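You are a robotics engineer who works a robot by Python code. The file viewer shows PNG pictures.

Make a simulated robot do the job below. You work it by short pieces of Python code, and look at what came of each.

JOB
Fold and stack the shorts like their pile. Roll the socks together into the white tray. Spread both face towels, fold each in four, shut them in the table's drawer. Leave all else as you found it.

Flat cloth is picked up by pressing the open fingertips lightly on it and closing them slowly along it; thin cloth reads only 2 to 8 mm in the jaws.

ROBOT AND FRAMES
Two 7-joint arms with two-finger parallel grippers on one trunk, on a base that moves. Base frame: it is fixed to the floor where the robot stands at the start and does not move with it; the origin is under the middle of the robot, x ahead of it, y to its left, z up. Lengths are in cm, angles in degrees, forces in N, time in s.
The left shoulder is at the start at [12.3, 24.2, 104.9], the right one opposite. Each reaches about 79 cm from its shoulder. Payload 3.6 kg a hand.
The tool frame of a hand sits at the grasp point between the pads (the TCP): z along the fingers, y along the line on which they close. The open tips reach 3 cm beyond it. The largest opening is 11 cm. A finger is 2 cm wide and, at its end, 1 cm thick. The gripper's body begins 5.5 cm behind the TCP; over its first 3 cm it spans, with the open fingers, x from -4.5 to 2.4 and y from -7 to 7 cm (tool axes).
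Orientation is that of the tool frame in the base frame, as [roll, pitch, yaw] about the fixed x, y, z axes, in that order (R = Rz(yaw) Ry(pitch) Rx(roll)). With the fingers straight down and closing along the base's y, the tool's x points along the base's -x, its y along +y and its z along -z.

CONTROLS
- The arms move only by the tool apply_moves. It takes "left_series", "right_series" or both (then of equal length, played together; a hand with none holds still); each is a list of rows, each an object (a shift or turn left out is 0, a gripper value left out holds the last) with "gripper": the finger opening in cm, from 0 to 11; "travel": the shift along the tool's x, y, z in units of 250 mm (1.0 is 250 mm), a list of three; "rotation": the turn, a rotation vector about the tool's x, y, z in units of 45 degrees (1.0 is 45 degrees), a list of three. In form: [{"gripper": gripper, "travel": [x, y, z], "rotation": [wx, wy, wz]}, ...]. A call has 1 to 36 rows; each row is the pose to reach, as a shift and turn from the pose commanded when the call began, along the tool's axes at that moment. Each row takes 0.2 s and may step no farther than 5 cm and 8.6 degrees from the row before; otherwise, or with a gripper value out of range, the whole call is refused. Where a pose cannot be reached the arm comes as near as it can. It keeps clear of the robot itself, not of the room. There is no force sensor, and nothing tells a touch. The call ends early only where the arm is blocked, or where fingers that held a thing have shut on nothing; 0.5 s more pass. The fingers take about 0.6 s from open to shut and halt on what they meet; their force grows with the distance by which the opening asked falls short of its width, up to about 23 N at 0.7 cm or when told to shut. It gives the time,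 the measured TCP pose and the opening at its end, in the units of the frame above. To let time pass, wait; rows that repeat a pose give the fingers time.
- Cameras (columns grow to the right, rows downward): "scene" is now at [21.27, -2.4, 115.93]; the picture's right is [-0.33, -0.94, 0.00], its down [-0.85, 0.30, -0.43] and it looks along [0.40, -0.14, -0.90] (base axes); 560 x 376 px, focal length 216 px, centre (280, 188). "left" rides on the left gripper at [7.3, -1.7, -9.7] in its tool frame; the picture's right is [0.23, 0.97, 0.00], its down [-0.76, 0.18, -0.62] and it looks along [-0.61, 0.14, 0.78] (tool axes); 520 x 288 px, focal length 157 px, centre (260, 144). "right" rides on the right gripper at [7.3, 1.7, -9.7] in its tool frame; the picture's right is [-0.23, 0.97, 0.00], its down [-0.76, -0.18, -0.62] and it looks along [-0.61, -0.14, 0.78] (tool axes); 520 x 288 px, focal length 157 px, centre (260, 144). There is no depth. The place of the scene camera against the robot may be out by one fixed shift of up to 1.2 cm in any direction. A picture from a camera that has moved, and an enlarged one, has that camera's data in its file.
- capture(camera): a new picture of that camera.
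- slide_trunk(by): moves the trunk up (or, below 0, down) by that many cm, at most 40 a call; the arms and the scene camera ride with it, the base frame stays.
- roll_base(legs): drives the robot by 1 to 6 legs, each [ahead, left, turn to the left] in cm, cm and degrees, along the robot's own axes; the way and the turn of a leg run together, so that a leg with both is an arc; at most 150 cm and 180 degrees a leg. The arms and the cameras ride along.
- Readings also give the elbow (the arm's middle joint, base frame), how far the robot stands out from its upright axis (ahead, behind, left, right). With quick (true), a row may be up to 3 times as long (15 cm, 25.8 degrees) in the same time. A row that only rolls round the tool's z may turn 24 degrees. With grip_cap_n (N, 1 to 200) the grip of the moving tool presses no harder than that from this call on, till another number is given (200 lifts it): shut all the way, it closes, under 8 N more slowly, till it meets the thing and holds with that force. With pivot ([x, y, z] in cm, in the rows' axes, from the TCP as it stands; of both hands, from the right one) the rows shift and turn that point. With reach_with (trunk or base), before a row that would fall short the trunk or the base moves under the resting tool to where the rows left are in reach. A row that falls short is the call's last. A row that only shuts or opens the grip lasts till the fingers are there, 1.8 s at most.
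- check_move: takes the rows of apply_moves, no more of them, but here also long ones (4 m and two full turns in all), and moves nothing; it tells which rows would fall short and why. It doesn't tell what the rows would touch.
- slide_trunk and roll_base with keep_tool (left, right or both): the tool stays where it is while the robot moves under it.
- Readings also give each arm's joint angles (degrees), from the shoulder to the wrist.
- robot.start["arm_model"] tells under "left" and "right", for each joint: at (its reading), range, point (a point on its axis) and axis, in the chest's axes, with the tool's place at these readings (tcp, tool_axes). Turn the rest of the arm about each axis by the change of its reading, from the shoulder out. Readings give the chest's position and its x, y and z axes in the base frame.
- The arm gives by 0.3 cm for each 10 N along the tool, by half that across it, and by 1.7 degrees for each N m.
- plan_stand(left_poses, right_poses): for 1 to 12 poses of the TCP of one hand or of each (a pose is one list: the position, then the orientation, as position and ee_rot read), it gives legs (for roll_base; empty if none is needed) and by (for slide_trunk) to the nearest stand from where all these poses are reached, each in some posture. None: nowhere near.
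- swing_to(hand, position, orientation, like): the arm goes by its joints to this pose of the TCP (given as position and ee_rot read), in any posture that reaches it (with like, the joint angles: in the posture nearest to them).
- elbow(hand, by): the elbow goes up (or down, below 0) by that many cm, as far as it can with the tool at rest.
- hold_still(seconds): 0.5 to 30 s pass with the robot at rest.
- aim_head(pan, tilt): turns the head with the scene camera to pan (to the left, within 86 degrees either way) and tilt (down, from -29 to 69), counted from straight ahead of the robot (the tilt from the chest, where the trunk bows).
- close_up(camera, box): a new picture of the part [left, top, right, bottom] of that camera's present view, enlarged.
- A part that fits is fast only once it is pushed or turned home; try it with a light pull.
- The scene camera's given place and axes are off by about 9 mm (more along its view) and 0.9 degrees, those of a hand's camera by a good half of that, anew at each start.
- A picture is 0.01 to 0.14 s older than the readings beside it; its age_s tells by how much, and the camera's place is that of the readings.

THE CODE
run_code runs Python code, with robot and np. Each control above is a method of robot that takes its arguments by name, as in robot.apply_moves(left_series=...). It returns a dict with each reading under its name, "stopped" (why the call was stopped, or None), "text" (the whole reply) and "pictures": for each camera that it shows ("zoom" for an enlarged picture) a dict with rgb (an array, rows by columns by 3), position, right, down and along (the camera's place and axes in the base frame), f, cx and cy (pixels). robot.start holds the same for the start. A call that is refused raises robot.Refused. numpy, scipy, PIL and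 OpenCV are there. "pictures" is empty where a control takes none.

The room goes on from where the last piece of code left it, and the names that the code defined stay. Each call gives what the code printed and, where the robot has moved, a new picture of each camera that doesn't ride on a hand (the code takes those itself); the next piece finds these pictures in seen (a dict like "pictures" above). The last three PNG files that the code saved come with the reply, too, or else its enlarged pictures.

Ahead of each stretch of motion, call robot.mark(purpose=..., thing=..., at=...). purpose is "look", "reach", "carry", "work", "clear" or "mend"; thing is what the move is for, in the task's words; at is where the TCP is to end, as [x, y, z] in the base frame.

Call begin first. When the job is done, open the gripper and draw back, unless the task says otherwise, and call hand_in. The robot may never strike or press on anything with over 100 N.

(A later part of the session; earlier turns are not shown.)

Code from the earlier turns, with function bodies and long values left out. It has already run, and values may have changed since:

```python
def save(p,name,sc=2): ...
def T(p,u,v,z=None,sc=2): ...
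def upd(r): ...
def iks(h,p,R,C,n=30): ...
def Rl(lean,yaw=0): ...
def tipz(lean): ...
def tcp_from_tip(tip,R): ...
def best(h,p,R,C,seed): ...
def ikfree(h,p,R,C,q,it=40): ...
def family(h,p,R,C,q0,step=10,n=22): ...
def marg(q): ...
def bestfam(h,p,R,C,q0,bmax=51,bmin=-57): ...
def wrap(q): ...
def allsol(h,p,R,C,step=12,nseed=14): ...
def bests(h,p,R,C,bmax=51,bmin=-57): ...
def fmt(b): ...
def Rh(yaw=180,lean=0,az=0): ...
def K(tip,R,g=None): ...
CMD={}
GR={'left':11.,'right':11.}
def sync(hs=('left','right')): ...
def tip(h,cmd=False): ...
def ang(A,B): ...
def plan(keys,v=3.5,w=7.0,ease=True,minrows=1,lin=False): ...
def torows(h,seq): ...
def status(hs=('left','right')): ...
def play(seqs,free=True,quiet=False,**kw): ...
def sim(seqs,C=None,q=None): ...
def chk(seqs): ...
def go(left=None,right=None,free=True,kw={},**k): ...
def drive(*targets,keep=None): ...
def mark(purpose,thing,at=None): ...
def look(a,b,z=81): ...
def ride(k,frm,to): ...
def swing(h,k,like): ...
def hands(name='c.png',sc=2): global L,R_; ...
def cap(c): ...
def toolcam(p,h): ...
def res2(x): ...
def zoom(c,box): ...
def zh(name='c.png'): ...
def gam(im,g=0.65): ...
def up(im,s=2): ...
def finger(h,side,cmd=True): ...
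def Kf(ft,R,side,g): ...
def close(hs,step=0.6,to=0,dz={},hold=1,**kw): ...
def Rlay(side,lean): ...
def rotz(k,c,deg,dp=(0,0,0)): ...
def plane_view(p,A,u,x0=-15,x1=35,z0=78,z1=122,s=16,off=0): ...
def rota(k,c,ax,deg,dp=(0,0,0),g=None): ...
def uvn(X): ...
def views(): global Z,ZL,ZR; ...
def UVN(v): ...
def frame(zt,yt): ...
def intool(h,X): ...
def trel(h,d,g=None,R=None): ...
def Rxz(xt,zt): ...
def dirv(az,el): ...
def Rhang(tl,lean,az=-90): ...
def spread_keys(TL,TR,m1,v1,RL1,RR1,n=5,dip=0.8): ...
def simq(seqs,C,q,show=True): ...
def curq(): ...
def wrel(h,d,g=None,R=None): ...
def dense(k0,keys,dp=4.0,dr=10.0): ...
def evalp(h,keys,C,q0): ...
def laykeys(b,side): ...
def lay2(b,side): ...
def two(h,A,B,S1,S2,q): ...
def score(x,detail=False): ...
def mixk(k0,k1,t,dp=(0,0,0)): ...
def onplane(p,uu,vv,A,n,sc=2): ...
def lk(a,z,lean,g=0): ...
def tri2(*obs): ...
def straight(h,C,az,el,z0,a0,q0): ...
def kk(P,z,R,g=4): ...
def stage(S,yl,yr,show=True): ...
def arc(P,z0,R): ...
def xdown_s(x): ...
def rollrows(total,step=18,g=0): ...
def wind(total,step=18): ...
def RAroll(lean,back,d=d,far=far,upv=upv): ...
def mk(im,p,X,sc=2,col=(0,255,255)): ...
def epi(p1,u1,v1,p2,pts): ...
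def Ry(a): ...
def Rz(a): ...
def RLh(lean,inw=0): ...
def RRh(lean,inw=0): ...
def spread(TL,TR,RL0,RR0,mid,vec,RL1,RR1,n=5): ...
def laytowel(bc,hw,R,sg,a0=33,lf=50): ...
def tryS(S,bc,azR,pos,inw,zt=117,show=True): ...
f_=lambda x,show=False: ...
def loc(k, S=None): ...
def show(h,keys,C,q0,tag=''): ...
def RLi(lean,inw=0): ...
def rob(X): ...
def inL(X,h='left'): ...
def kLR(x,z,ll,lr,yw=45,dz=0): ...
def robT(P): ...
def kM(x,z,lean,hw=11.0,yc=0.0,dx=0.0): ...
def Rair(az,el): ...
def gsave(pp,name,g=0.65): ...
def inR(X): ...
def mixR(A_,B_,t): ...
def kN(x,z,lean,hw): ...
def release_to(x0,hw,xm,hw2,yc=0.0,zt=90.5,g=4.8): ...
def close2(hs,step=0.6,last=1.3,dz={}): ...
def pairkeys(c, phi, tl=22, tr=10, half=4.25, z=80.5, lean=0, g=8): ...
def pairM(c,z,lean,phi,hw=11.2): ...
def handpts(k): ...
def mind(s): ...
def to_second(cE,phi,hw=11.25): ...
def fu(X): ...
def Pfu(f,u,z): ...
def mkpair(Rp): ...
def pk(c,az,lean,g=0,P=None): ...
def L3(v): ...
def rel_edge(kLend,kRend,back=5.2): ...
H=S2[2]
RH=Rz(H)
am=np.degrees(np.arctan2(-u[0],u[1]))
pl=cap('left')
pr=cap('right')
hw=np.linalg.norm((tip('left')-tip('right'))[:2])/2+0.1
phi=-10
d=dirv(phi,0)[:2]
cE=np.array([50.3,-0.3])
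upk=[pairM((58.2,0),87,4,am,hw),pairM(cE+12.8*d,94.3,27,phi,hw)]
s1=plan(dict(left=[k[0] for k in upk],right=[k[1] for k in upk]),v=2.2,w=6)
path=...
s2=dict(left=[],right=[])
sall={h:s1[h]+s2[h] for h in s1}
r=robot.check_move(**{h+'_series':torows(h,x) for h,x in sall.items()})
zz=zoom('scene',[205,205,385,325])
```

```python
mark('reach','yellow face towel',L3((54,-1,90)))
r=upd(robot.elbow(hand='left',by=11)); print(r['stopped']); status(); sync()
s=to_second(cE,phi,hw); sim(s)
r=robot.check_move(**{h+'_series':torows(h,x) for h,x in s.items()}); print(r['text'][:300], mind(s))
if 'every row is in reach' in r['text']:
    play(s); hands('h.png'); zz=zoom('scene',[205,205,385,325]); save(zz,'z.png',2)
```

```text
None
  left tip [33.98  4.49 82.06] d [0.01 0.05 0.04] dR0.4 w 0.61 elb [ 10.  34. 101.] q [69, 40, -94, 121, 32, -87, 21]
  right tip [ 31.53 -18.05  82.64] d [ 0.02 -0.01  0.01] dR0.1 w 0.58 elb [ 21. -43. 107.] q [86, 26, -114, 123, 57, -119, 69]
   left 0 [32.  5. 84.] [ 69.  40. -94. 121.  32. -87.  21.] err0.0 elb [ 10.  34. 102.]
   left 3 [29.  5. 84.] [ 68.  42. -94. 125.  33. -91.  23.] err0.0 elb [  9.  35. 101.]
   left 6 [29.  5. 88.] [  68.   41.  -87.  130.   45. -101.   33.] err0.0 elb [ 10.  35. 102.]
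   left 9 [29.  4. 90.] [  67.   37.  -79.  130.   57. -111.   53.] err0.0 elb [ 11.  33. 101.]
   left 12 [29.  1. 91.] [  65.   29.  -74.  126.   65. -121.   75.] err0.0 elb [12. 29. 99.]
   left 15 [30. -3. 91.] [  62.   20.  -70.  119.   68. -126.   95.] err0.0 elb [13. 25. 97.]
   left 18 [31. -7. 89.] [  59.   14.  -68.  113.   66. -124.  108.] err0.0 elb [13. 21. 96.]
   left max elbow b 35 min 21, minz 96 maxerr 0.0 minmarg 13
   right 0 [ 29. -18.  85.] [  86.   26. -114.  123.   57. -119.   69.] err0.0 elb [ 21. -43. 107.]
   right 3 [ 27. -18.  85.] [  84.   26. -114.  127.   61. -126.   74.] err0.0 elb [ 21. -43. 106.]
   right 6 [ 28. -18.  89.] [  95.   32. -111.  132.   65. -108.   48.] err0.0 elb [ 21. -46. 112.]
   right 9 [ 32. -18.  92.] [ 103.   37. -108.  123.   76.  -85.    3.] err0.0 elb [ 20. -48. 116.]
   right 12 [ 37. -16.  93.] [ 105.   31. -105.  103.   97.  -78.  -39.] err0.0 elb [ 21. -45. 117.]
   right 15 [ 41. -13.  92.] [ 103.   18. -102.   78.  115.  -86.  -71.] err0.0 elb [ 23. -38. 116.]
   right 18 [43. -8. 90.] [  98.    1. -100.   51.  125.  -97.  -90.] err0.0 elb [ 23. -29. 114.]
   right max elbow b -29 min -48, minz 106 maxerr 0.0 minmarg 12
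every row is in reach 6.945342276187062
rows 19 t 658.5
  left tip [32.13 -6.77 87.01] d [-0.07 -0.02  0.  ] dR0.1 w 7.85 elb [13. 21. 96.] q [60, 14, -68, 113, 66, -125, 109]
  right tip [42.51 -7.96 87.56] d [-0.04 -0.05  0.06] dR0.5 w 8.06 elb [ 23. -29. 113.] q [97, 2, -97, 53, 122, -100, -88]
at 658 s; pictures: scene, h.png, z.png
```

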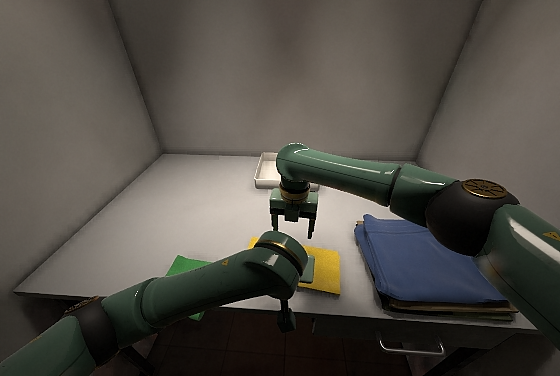

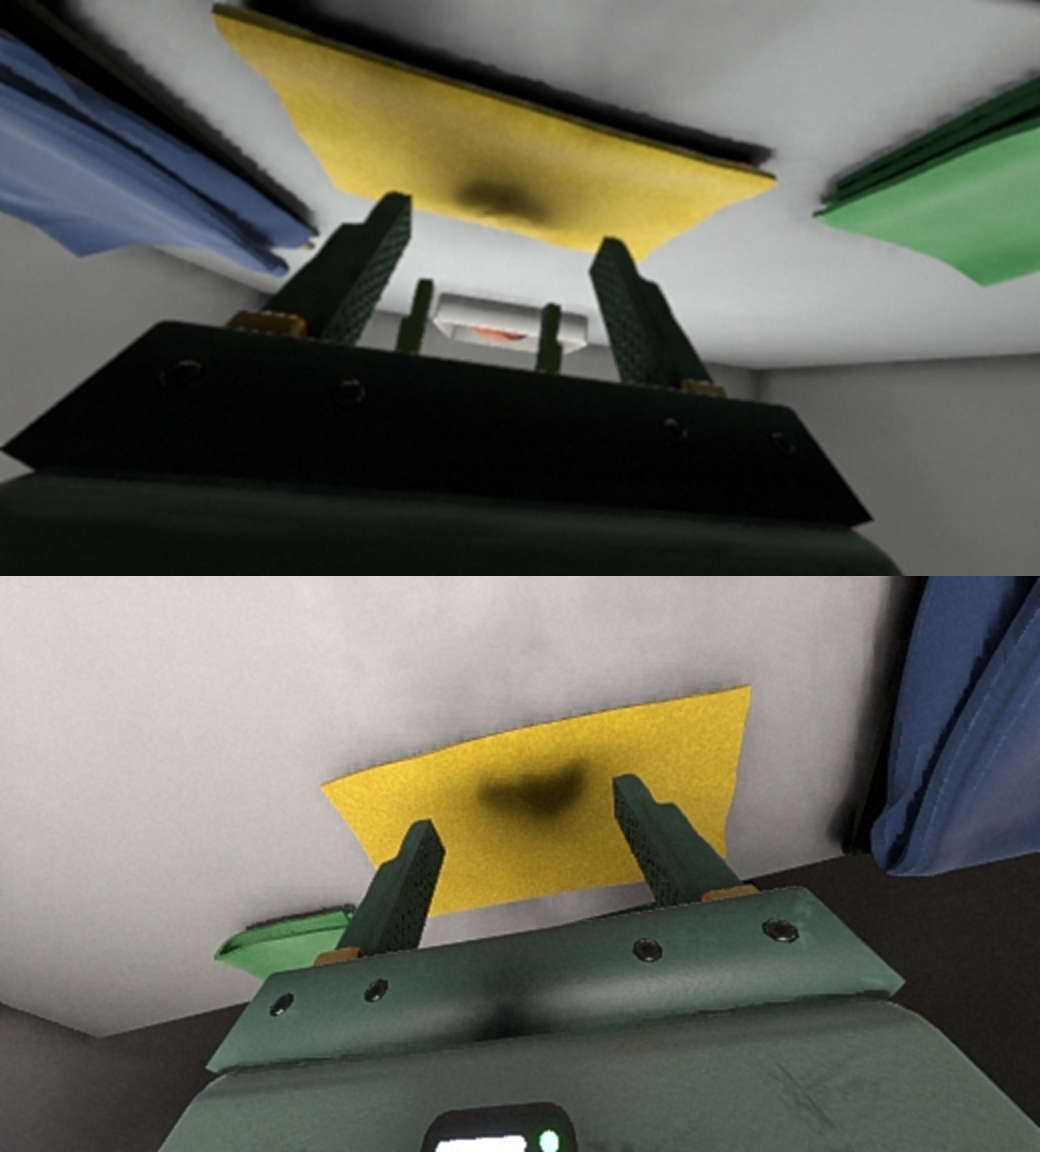

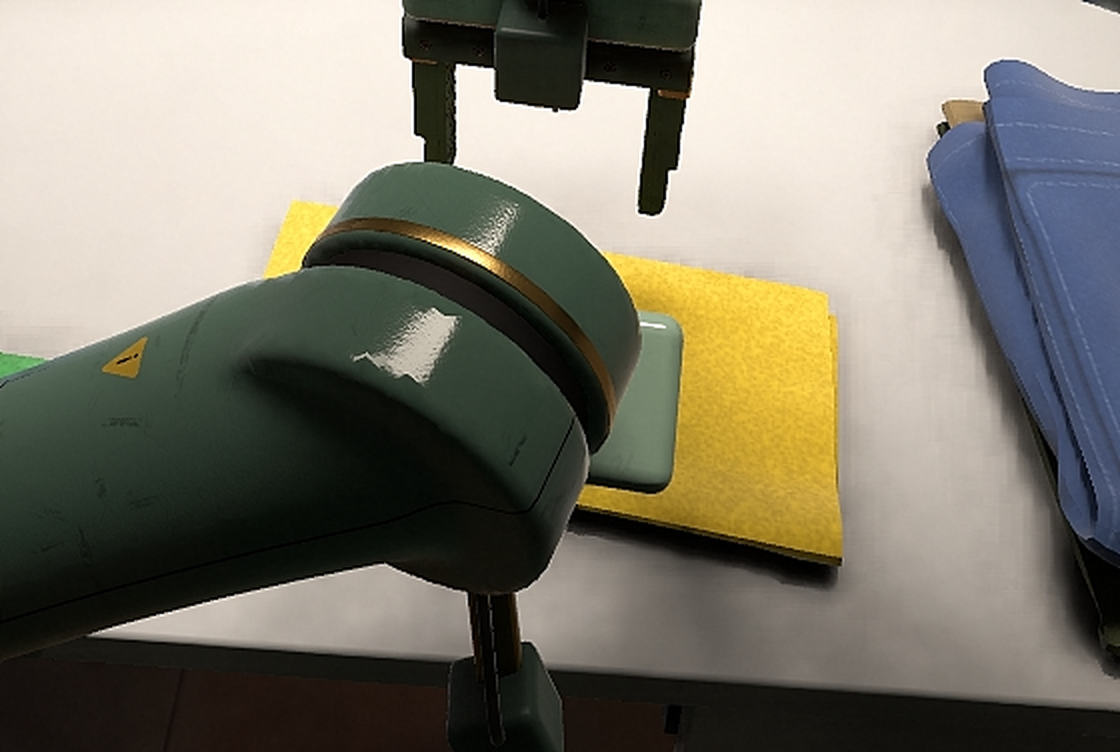

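```python
pl=cap('left'); pr=cap('right')
d3=dirv(phi,0); u3=np.array([-d3[1],d3[0],0])
a1=fu(T(pr,321,787-576,z=81.1)); a2=fu(T(pr,750,685-576,z=81.1))
print('right cam',a1,a2,'mid',fu(T(pr,530,727-576,z=81.1)),'crease',fu(T(pr,540,896-576,z=81.5)),'tip',fu(tip('right')))
for z_ in (81.0,81.6):
    print('left cam near',fu(T(pl,213,12,z=z_)),fu(T(pl,775,180,z=z_)),'crease',fu(T(pl,500,98,z=z_)))
print('left far',fu(T(pl,337,188,z=80.5)),fu(T(pl,640,262,z=80.5)),'tip',fu(tip('left')))
X,e=tri2((pl,213,12),(zz,842,558)); print(fu(X),e)
print('scene',[fu(T(zz,*uv,z=z_)) for uv,z_ in (((293,201),81),((828,294),81),((842,558),81.8))])
```

```text
right cam [61.05 20.95 81.1 ] [60.71 -4.55 81.1 ] mid [61.42  7.31 81.1 ] crease [48.6  9.3 81.5] tip [59.38  8.37 87.56]
left cam near [47.32 -3.75 81.  ] [48.4 22.1 81. ] crease [47.79  7.25 81.  ]
left cam near [46.8  -3.19 81.6 ] [47.82 21.36 81.6 ] crease [47.24  7.26 81.6 ]
left far [59.52 -3.64 80.5 ] [61.86 22.37 80.5 ] tip [48.93  8.42 87.01]
[49.07 -5.34 79.33] [0.23 0.23]
scene [array([61.5 , 20.68, 81.  ]), array([60.69, -4.79, 81.  ]), array([47.91, -4.84, 81.8 ])]
at 658 s; pictures: none, as the robot has not moved
```

```python
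ph2=phi-1.3; Rp2=RH@Rz(ph2+90)
RL2=Rp2@RLh(0,34); RR2=Rp2@RRh(0,0)
kl=[K(Pfu(50.7,9.15,83.0),RL2,8.0),K(Pfu(50.9,9.15,80.7),RL2,8.0)]
kr=[K(Pfu(59.45,8.25,83.3),RR2,8.0),K(Pfu(59.4,8.25,80.9),RR2,8.0)]
s=plan(dict(left=kl,right=kr),v=[2.4,1.0])
r=robot.check_move(**{h+'_series':torows(h,x) for h,x in s.items()}); print(r['text'][:300], mind(s))
if 'every row is in reach' in r['text']:
    mark('reach','yellow face towel',Pfu(54.5,8.7,83.5)); play(s,free=False); hands('h.png')
```

```text
every row is in reach 5.162703493169587
rows 6 t 660.3
  left tip [34.15 -6.32 80.79] d [-0.02 -0.05  0.09] dR0.5 w 7.85 elb [12. 22. 95.] q [57, 16, -72, 105, 53, -106, 96]
  right tip [42.55 -8.04 81.03] d [0.03 0.05 0.13] dR0.1 w 7.96 elb [ 23. -28. 110.] q [91, -1, -99, 46, 117, -92, -94]
at 660 s; pictures: scene, h.png
```

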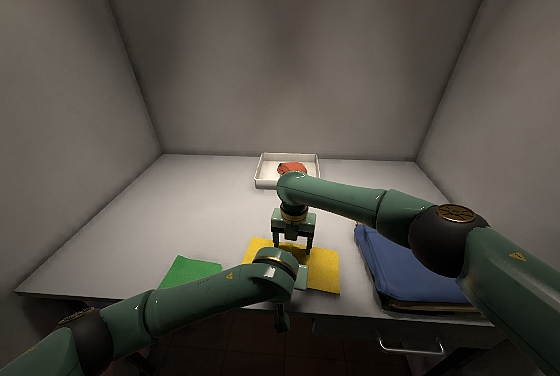

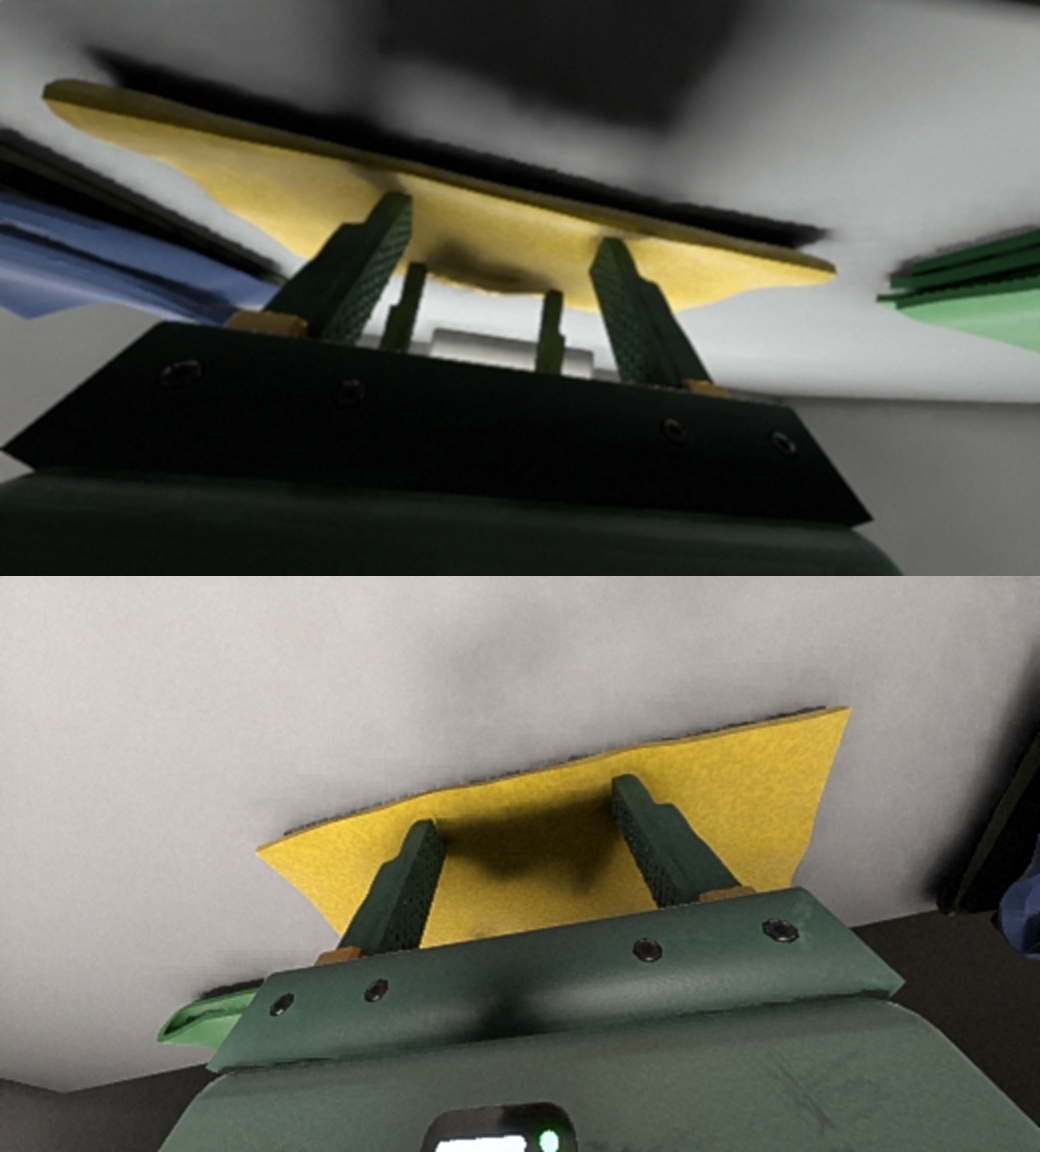

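```python
def close3(hs,dz,step=0.6,last=2.0):
    n=int(np.ceil(max(GR[h]-last for h in hs)/step))
    seqs={h:[(CMD[h][0]+np.array([0,0,dz.get(h,0)]),CMD[h][1],GR[h]+(last-GR[h])*i/n) for i in range(n+1)] for h in hs}
    for h in hs: seqs[h].append((seqs[h][-1][0],seqs[h][-1][1],0.0))
    return play(seqs,free=False)
close3(['left','right'],{'left':-0.22,'right':-0.2})
zl=zoom('left',[130,50,400,200]); gsave(zl,'zl.png',0.7)
zr=zoom('right',[190,50,330,150]); gsave(zr,'zr.png',0.8)
zz=zoom('scene',[205,205,385,325]); save(zz,'z.png',2)
```

```text
rows 12 t 665.6
  left tip [34.2  -6.28 80.78] d [ 0.02 -0.02  0.29] dR0.4 w 1.26 elb [12. 22. 95.] q [57, 16, -72, 105, 53, -106, 98]
  right tip [42.51 -7.98 80.88] d [-0.01  0.08  0.18] dR0.4 w 0.88 elb [ 23. -28. 109.] q [90, -1, -99, 46, 116, -92, -94]
at 666 s; pictures: scene, zl.png, zr.png, z.png
```

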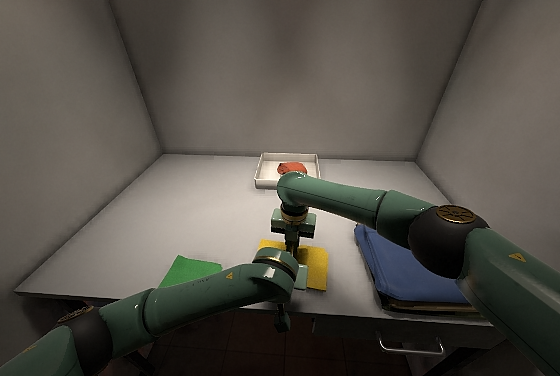

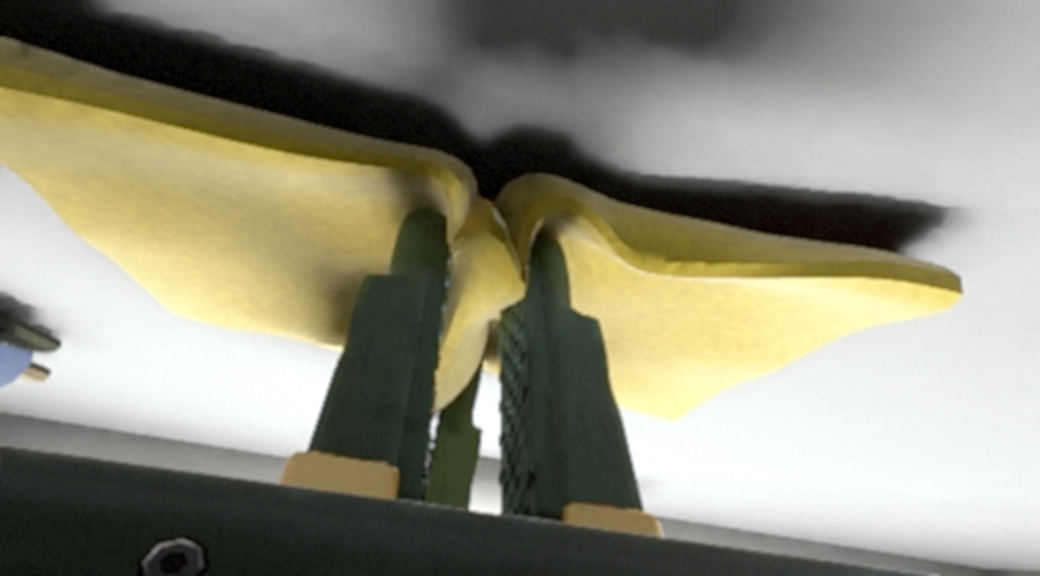

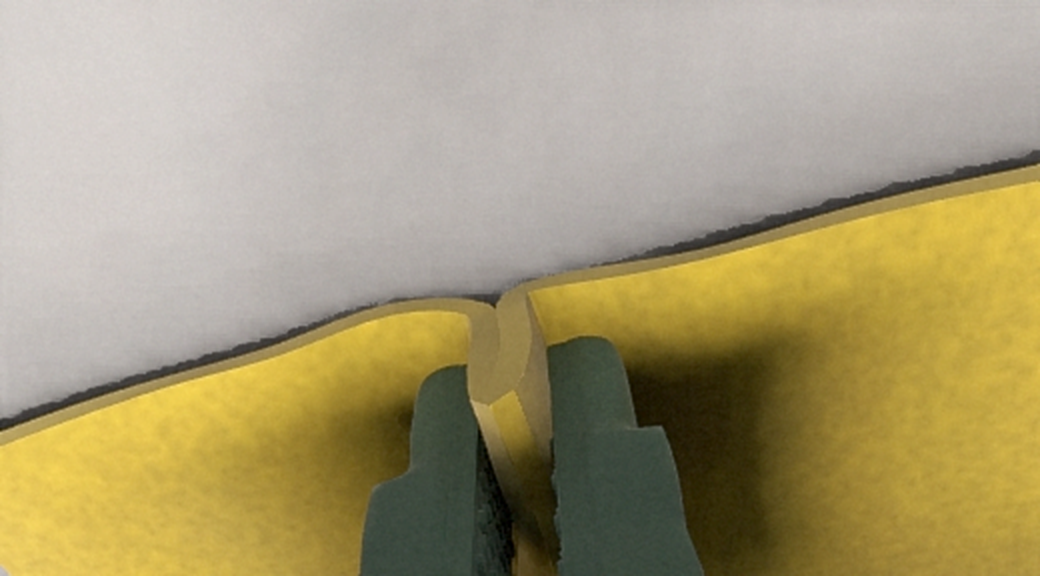

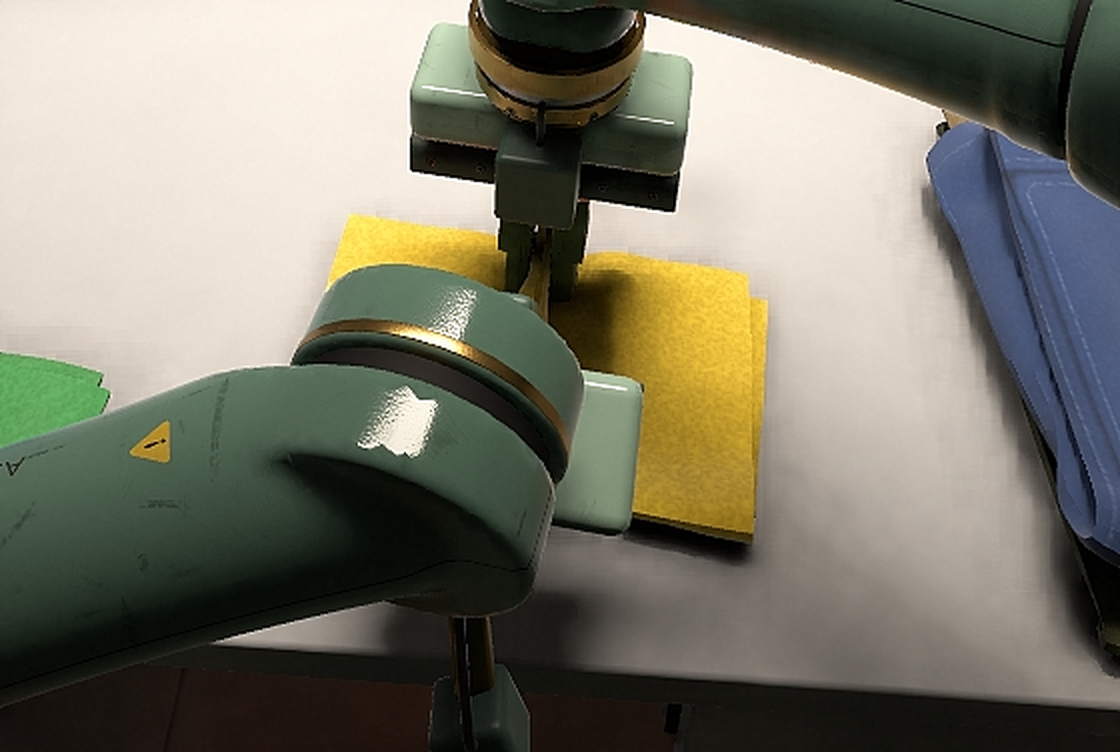

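```python
cg=(tip('left')+tip('right'))/2; PAIR=mkpair(Rp2); az0=H+ph2+90; print(PAIR['left'][0])
sync()
k=pk(cg+[0,0,5.0],az0,0)
mark('work','yellow face towel',cg+[0,0,15])
go(left=[k[0]],right=[k[1]],v=1.6)
zr=zoom('right',[170,30,350,160]); gsave(zr,'zr.png',0.8)
zl=zoom('left',[130,20,400,180]); gsave(zl,'zl.png',0.7)
zz=zoom('scene',[205,205,385,325]); save(zz,'z.png',2)
```

```text
[ 0.29  4.23 -0.05]
rows 5 t 666.9
  left tip [34.2  -6.32 85.46] d [ 0.01 -0.03 -0.31] dR0.4 w 1.12 elb [13. 22. 96.] q [60, 15, -68, 109, 62, -116, 101]
  right tip [42.57 -7.98 85.7 ] d [ 0.06  0.01 -0.18] dR0.4 w 0.85 elb [ 23. -29. 112.] q [95, 1, -97, 50, 120, -98, -89]
at 667 s; pictures: scene, zr.png, zl.png, z.png
```

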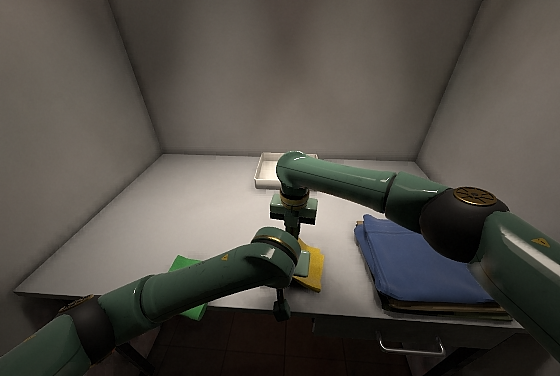

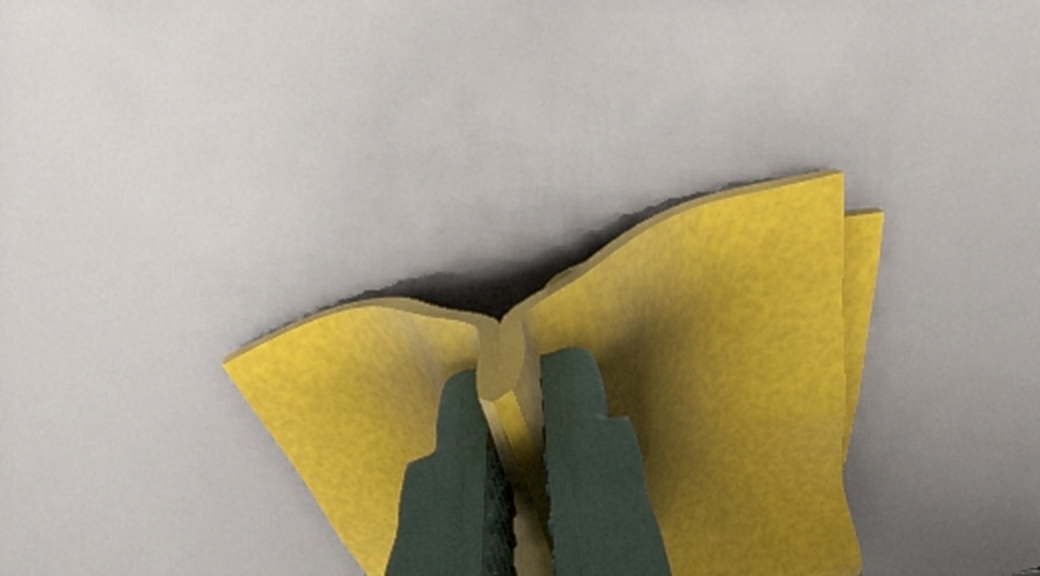

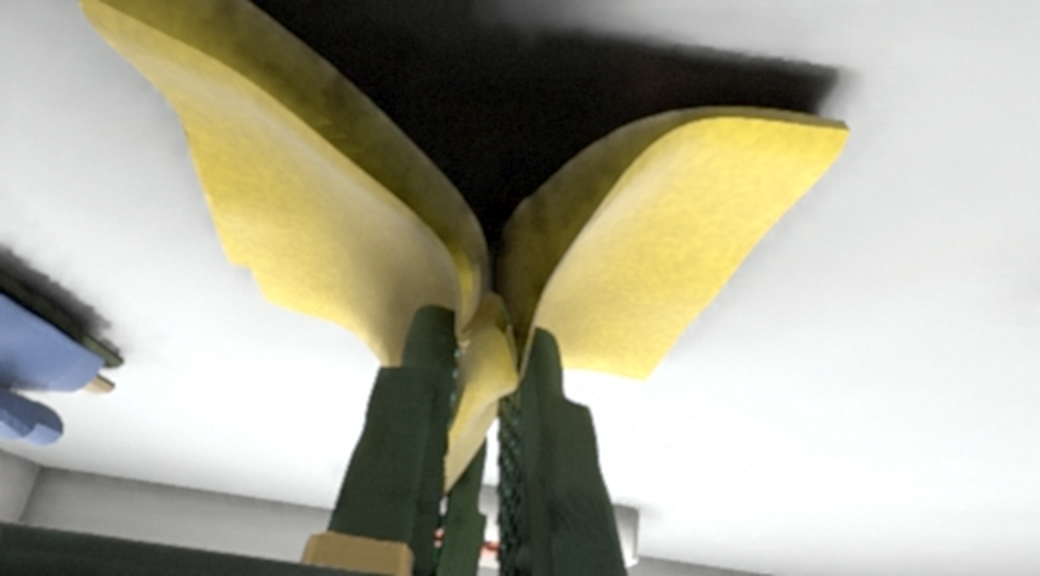

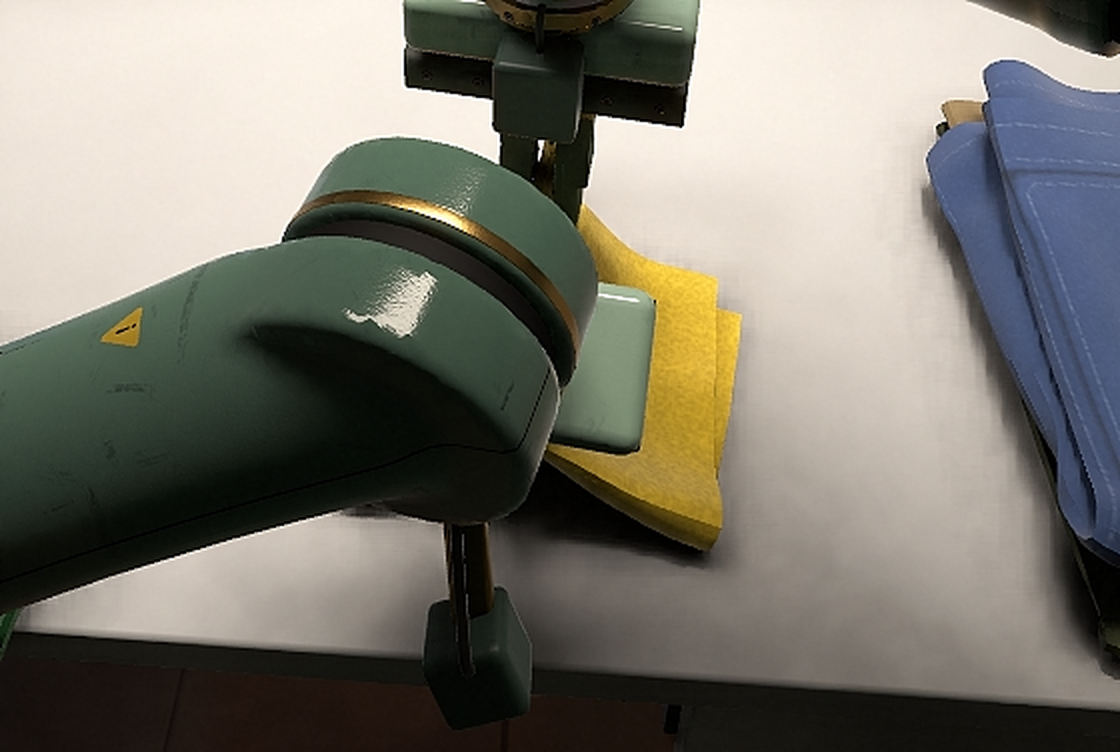

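```python
lift=[pk(cg+[0.3,0.3,11.5],az0-4,1),pk(L3((57,1,93.5)),H+30,10),pk(L3((59,2,93.5)),0,22)]
s=plan(dict(left=[k[0] for k in lift],right=[k[1] for k in lift]),v=2.2,w=6.5); sim(s)
r=robot.check_move(**{h+'_series':torows(h,x) for h,x in s.items()}); print(r['text'][:300], mind(s))
if 'every row is in reach' in r['text']:
    mark('carry','yellow face towel',L3((58,2,96))); play(s)
    hands('h.png'); zz=zoom('scene',[195,165,375,285]); save(zz,'z.png',2)
```

```text
left 0 [33. -6. 89.] [  61.   15.  -68.  109.   64. -117.  101.] err0.0 elb [14. 22. 97.]
   left 2 [33. -6. 94.] [  65.   15.  -64.  112.   73. -125.  103.] err0.0 elb [15. 22. 99.]
   left 5 [33. -4. 95.] [  66.   19.  -61.  114.   75. -117.   84.] err0.0 elb [15. 24. 99.]
   left 8 [35. -2. 96.] [  66.   26.  -56.  113.   78. -105.   54.] err0.0 elb [ 13.  28. 100.]
   left 11 [36.  0. 96.] [ 65.  29. -52. 109.  84. -96.  25.] err0.0 elb [ 13.  29. 100.]
   left 14 [39.  1. 96.] [ 64.  29. -49. 101.  90. -91.  -5.] err0.0 elb [ 12.  30. 100.]
   left 17 [41.  2. 96.] [ 65.  28. -46.  92.  96. -90. -27.] err0.0 elb [ 13.  29. 100.]
   left max elbow b 30 min 22, minz 97 maxerr 0.0 minmarg 30
   right 0 [43. -8. 90.] [ 96.   1. -97.  51. 122. -99. -88.] err0.0 elb [ 23. -29. 113.]
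   right 2 [43. -8. 94.] [ 101.    2.  -96.   53.  126. -103.  -83.] err0.0 elb [ 23. -30. 115.]
   right 5 [43. -8. 96.] [103.   5. -97.  59. 127. -99. -70.] err0.0 elb [ 24. -32. 117.]
   right 8 [42. -9. 96.] [ 106.   10. -100.   68.  124.  -92.  -50.] err0.0 elb [ 24. -34. 118.]
   right 11 [41. -9. 97.] [ 109.   13. -104.   77.  119.  -85.  -28.] err0.0 elb [ 23. -36. 119.]
   right 14 [40. -9. 96.] [ 113.   12. -109.   84.  111.  -80.   -4.] err0.0 elb [ 23. -35. 121.]
   right 17 [40. -8. 96.] [ 116.   10. -113.   87.  107.  -79.   15.] err0.0 elb [ 23. -34. 122.]
   right max elbow b -29 min -36, minz 113 maxerr 0.0 minmarg 24
every row is in reach 4.7377886374286255
rows 18 t 671.2
  left tip [41.62  0.05 93.42] d [ 0.02 -0.19 -0.03] dR0.6 w 0.99 elb [ 13.  29. 100.] q [66, 28, -46, 92, 97, -90, -27]
  right tip [40.98 -8.19 93.61] d [-0.06 -0.01  0.06] dR0.4 w 0.82 elb [ 23. -34. 123.] q [117, 9, -115, 87, 107, -77, 16]
at 672 s; pictures: scene, h.png, z.png
```

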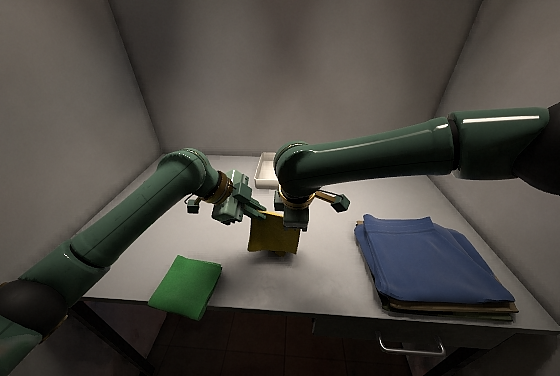

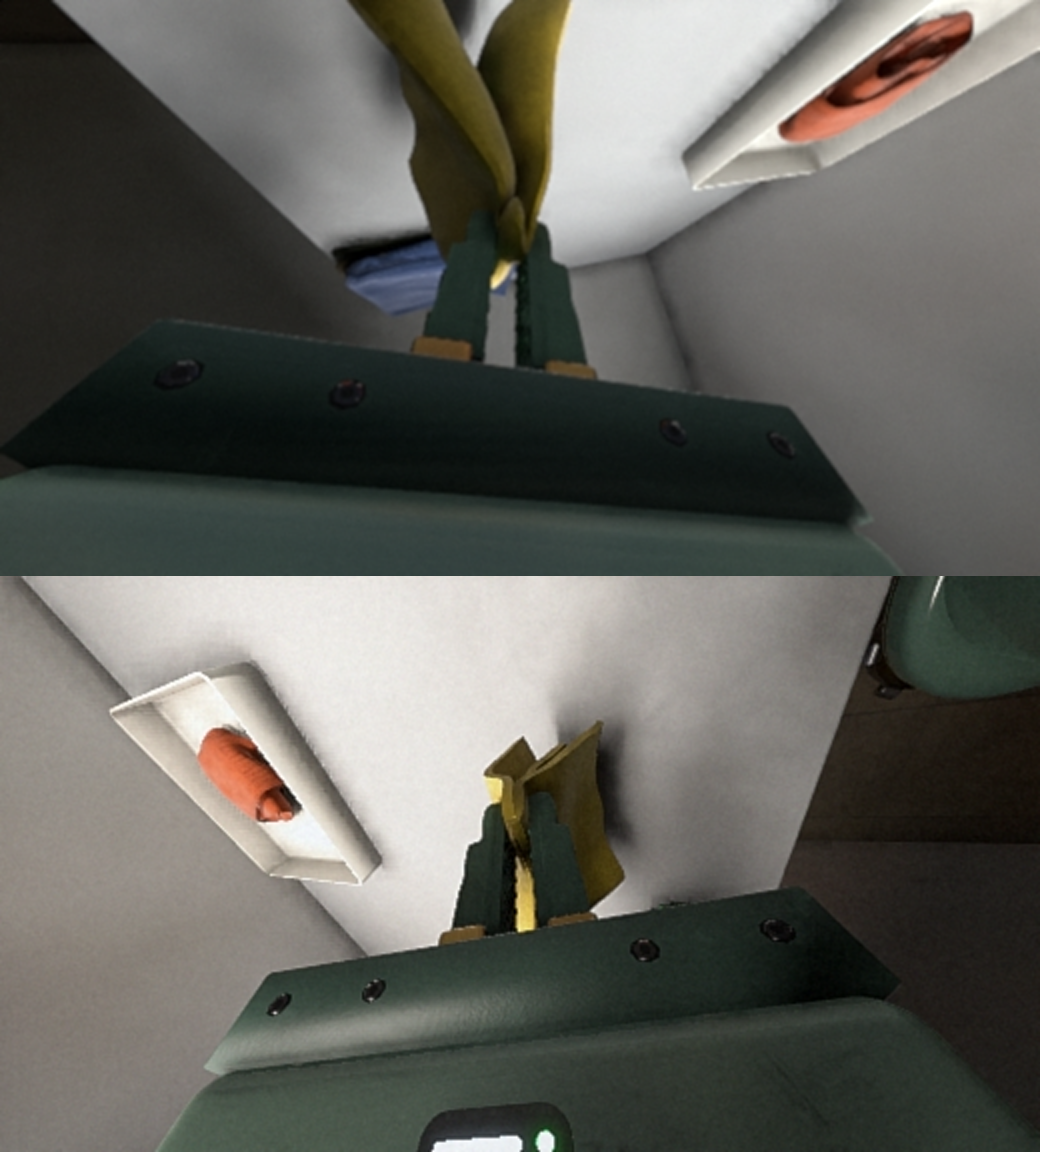

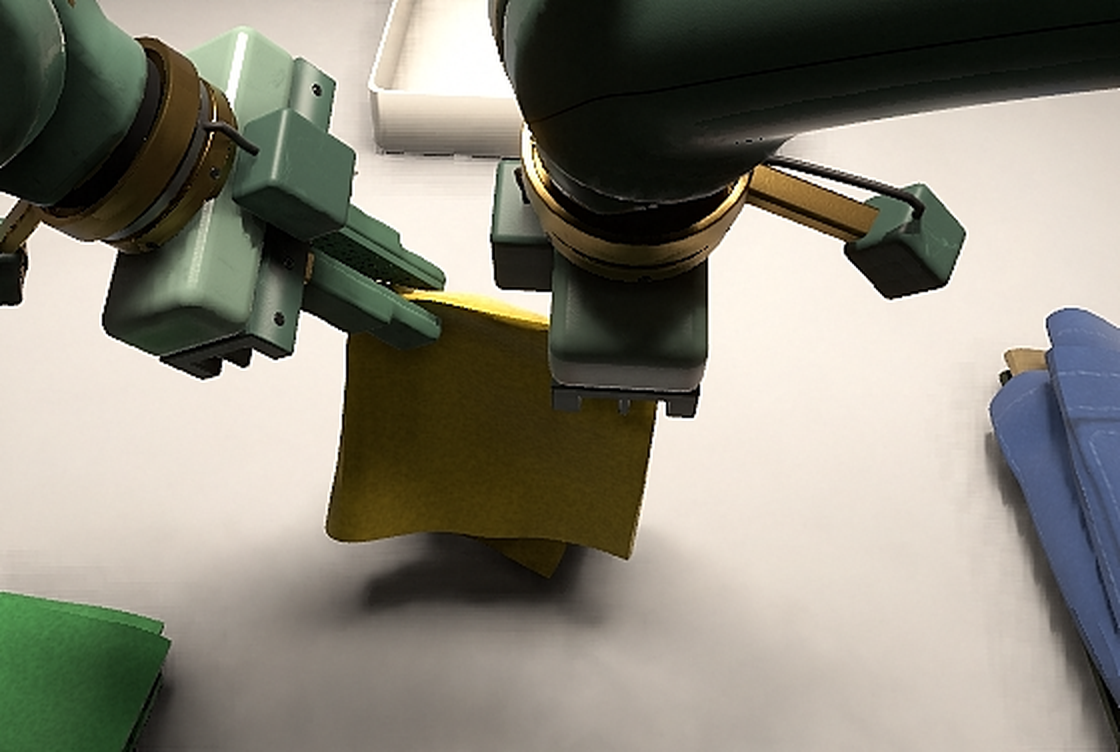

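```python
import inspect
status()
p=cap('scene')
save(p,'s0')
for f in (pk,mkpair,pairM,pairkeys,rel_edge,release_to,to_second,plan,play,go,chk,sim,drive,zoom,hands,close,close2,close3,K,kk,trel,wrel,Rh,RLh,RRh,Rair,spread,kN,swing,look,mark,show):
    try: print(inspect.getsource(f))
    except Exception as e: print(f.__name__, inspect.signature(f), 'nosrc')
```

```text
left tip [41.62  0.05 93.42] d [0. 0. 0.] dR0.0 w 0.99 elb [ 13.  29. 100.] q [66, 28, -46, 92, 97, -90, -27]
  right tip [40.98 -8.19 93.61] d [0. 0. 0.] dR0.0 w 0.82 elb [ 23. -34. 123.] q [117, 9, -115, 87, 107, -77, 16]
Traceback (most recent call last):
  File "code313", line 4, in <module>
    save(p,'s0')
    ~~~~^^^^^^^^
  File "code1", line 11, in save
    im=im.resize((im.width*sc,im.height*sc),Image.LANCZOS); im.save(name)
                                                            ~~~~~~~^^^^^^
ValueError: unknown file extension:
at 672 s; pictures: none, as the robot has not moved
```

```python
p=cap('scene'); save(p,'s0.png'); hands('c.png')
```

```text
at 672 s; pictures: s0.png, c.png
```

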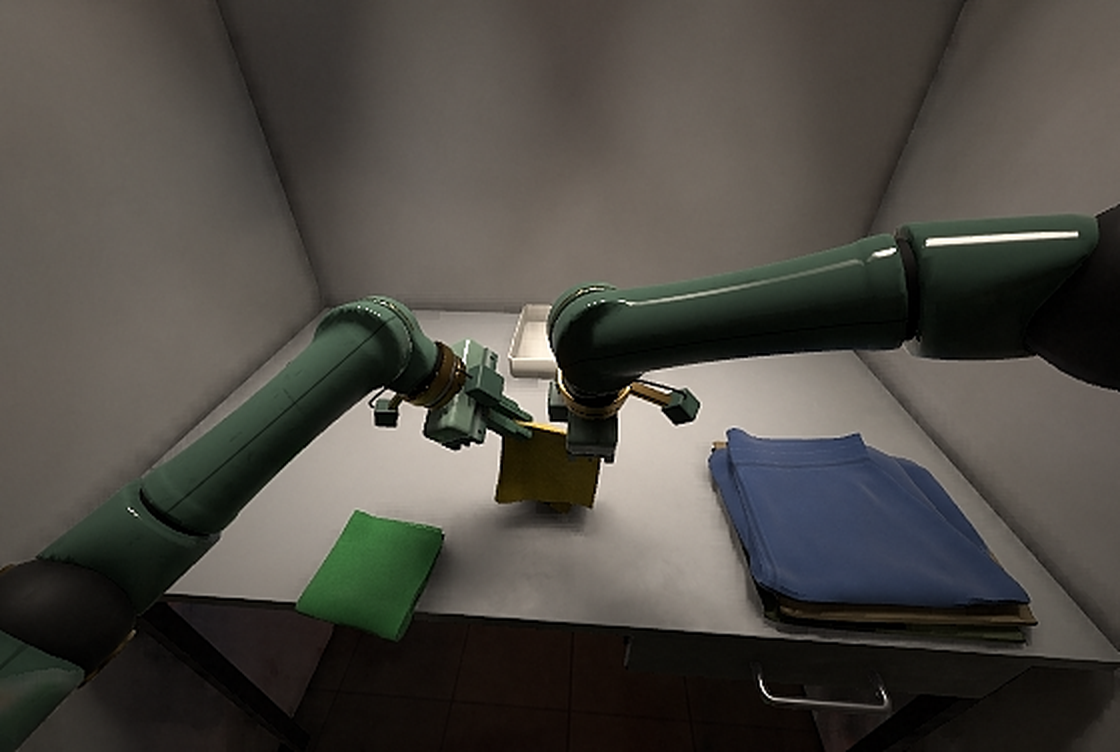

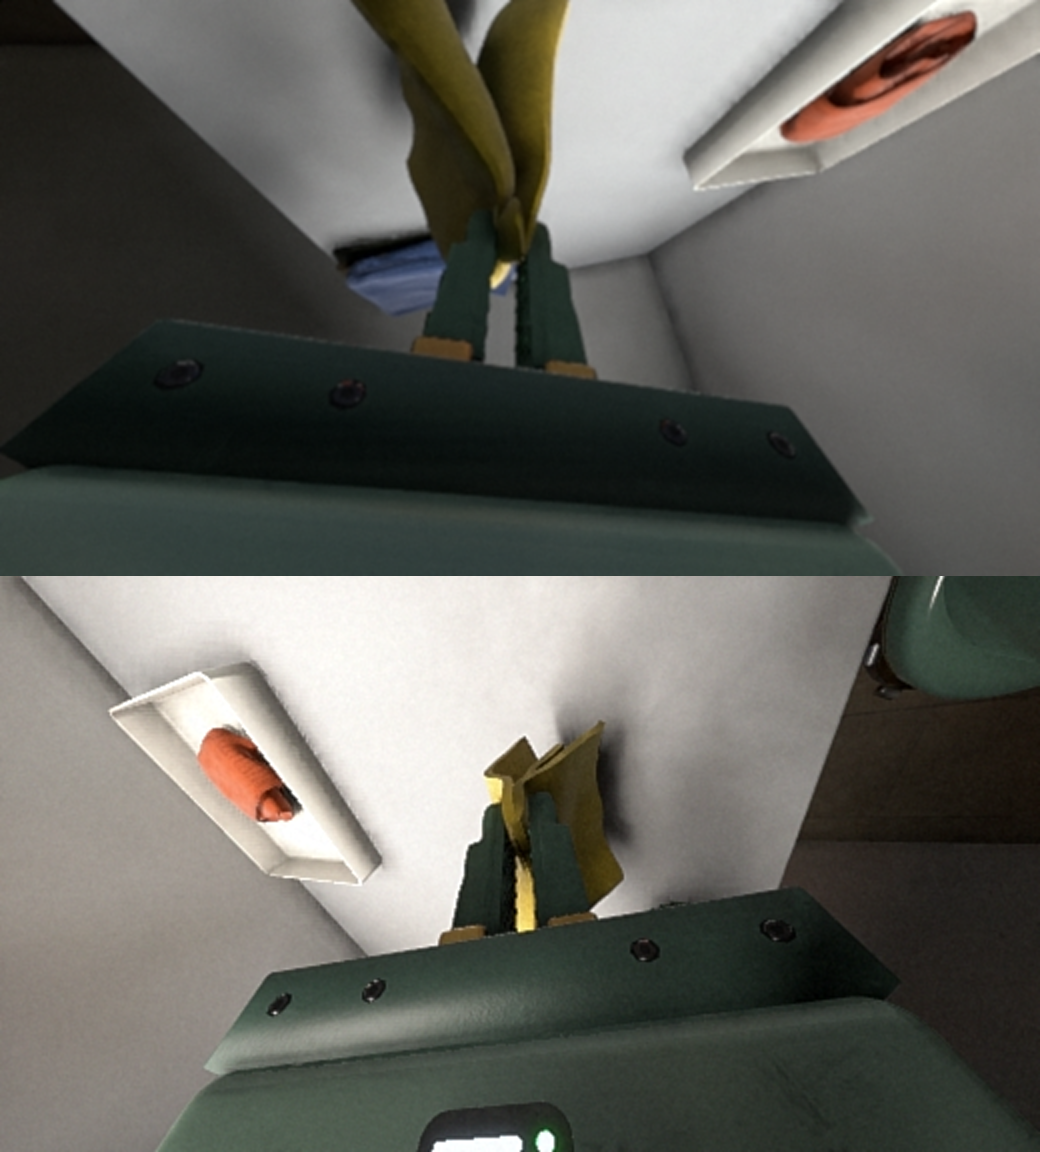

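```python
z1=zoom('scene',(230,195,325,275)); gsave(z1,'z1.png',0.55)
z2=zoom('right',(215,55,335,185)); gsave(z2,'z2.png',0.6)
z3=zoom('left',(160,0,320,150)); gsave(z3,'z3.png',0.6)
print(z1['rgb'].shape,z2['rgb'].shape,z3['rgb'].shape)
```

```text
(376, 560, 3) (288, 520, 3) (288, 520, 3)
at 672 s; pictures: z1.png, z2.png, z3.png
```

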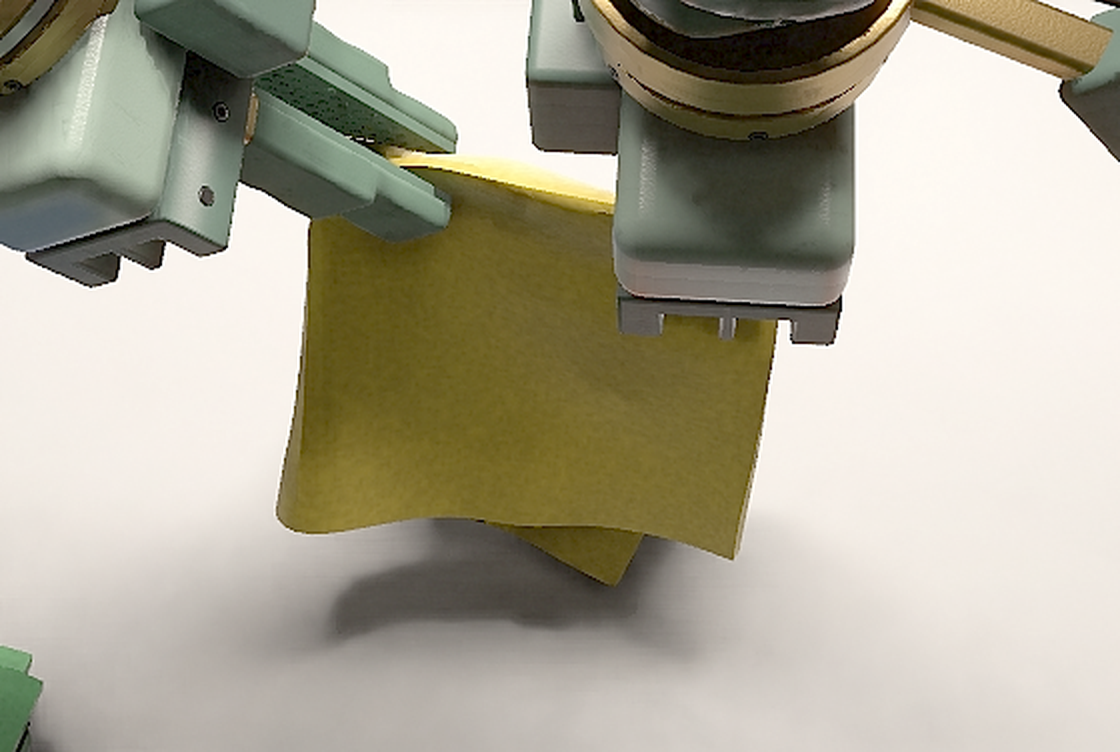

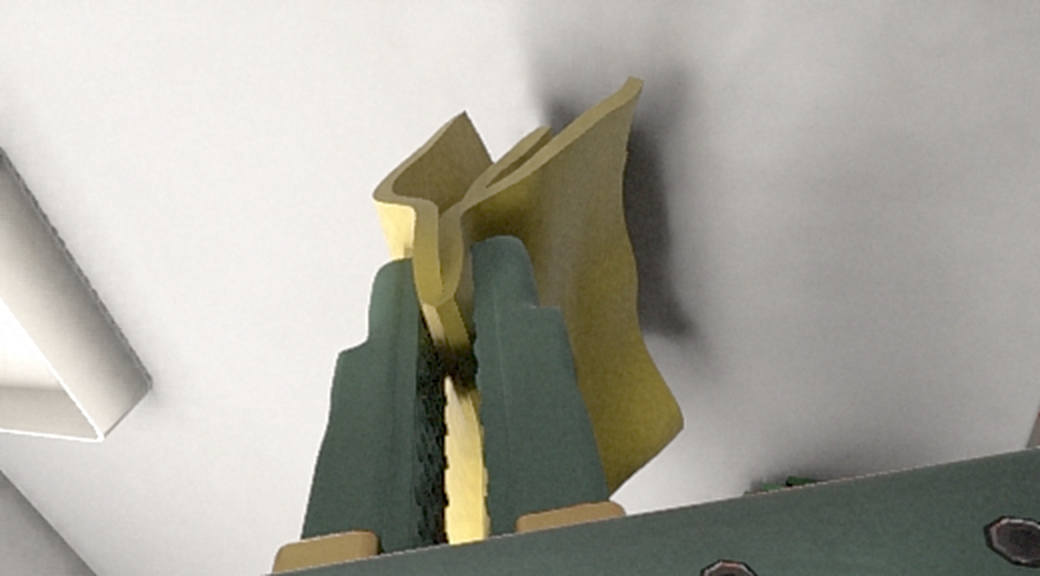

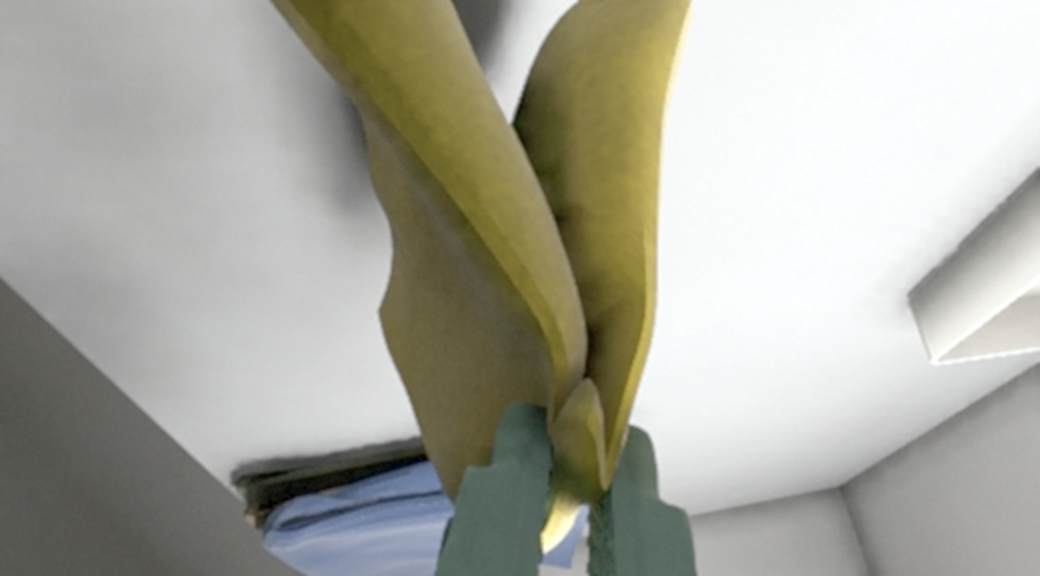

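```python
print('near outer BR',tri2((z1,736,558),(z2,637,78)))
print('inner corner',tri2((z1,616,586),(z2,548,128)))
print('inner corner? far',tri2((z1,616,586),(z2,465,112)))
print('near outer BL',tri2((z1,290,525),(z2,684,425)))
print('ridge end (right cam only, on plane b=-10)',onplane(z2,440,303,(41,-10,93),np.array([0,1.,0])))
print('far corner on plane z=83',onplane(z2,465,112,(41,-10,83),np.array([0,0,1.])))
print(tip('left'),tip('right'),CMD['left'][1].round(2),CMD['right'][1].round(2))
print(PAIR)
```

```text
near outer BR (array([38.87, -9.12, 83.61]), array([0.27, 0.27]))
inner corner (array([44.07, -5.23, 75.34]), array([0.63, 0.63]))
inner corner? far (array([50.27, -4.47, 68.03]), array([1.44, 1.44]))
near outer BL (array([37.88,  3.15, 84.98]), array([0.08, 0.08]))
ridge end (right cam only, on plane b=-10) [ 39.67 -10.    96.57]
far corner on plane z=83 [44.72 -8.31 83.  ]
[41.62  0.05 93.42] [40.98 -8.19 93.61] [[ 0.21  0.93  0.3 ]
 [ 0.82  0.   -0.57]
 [-0.53  0.37 -0.77]] [[-0.   -0.93  0.38]
 [-1.    0.    0.  ]
 [-0.01 -0.38 -0.93]]
{'left': (array([ 0.29,  4.23, -0.05]), array([[ 0.  ,  1.  ,  0.  ],
       [ 0.83, -0.  , -0.56],
       [-0.56,  0.  , -0.83]])), 'right': (array([-0.29, -4.23,  0.05]), array([[-0., -1.,  0.],
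       [-1.,  0.,  0.],
       [ 0.,  0., -1.]]))}
at 672 s; pictures: none, as the robot has not moved
```

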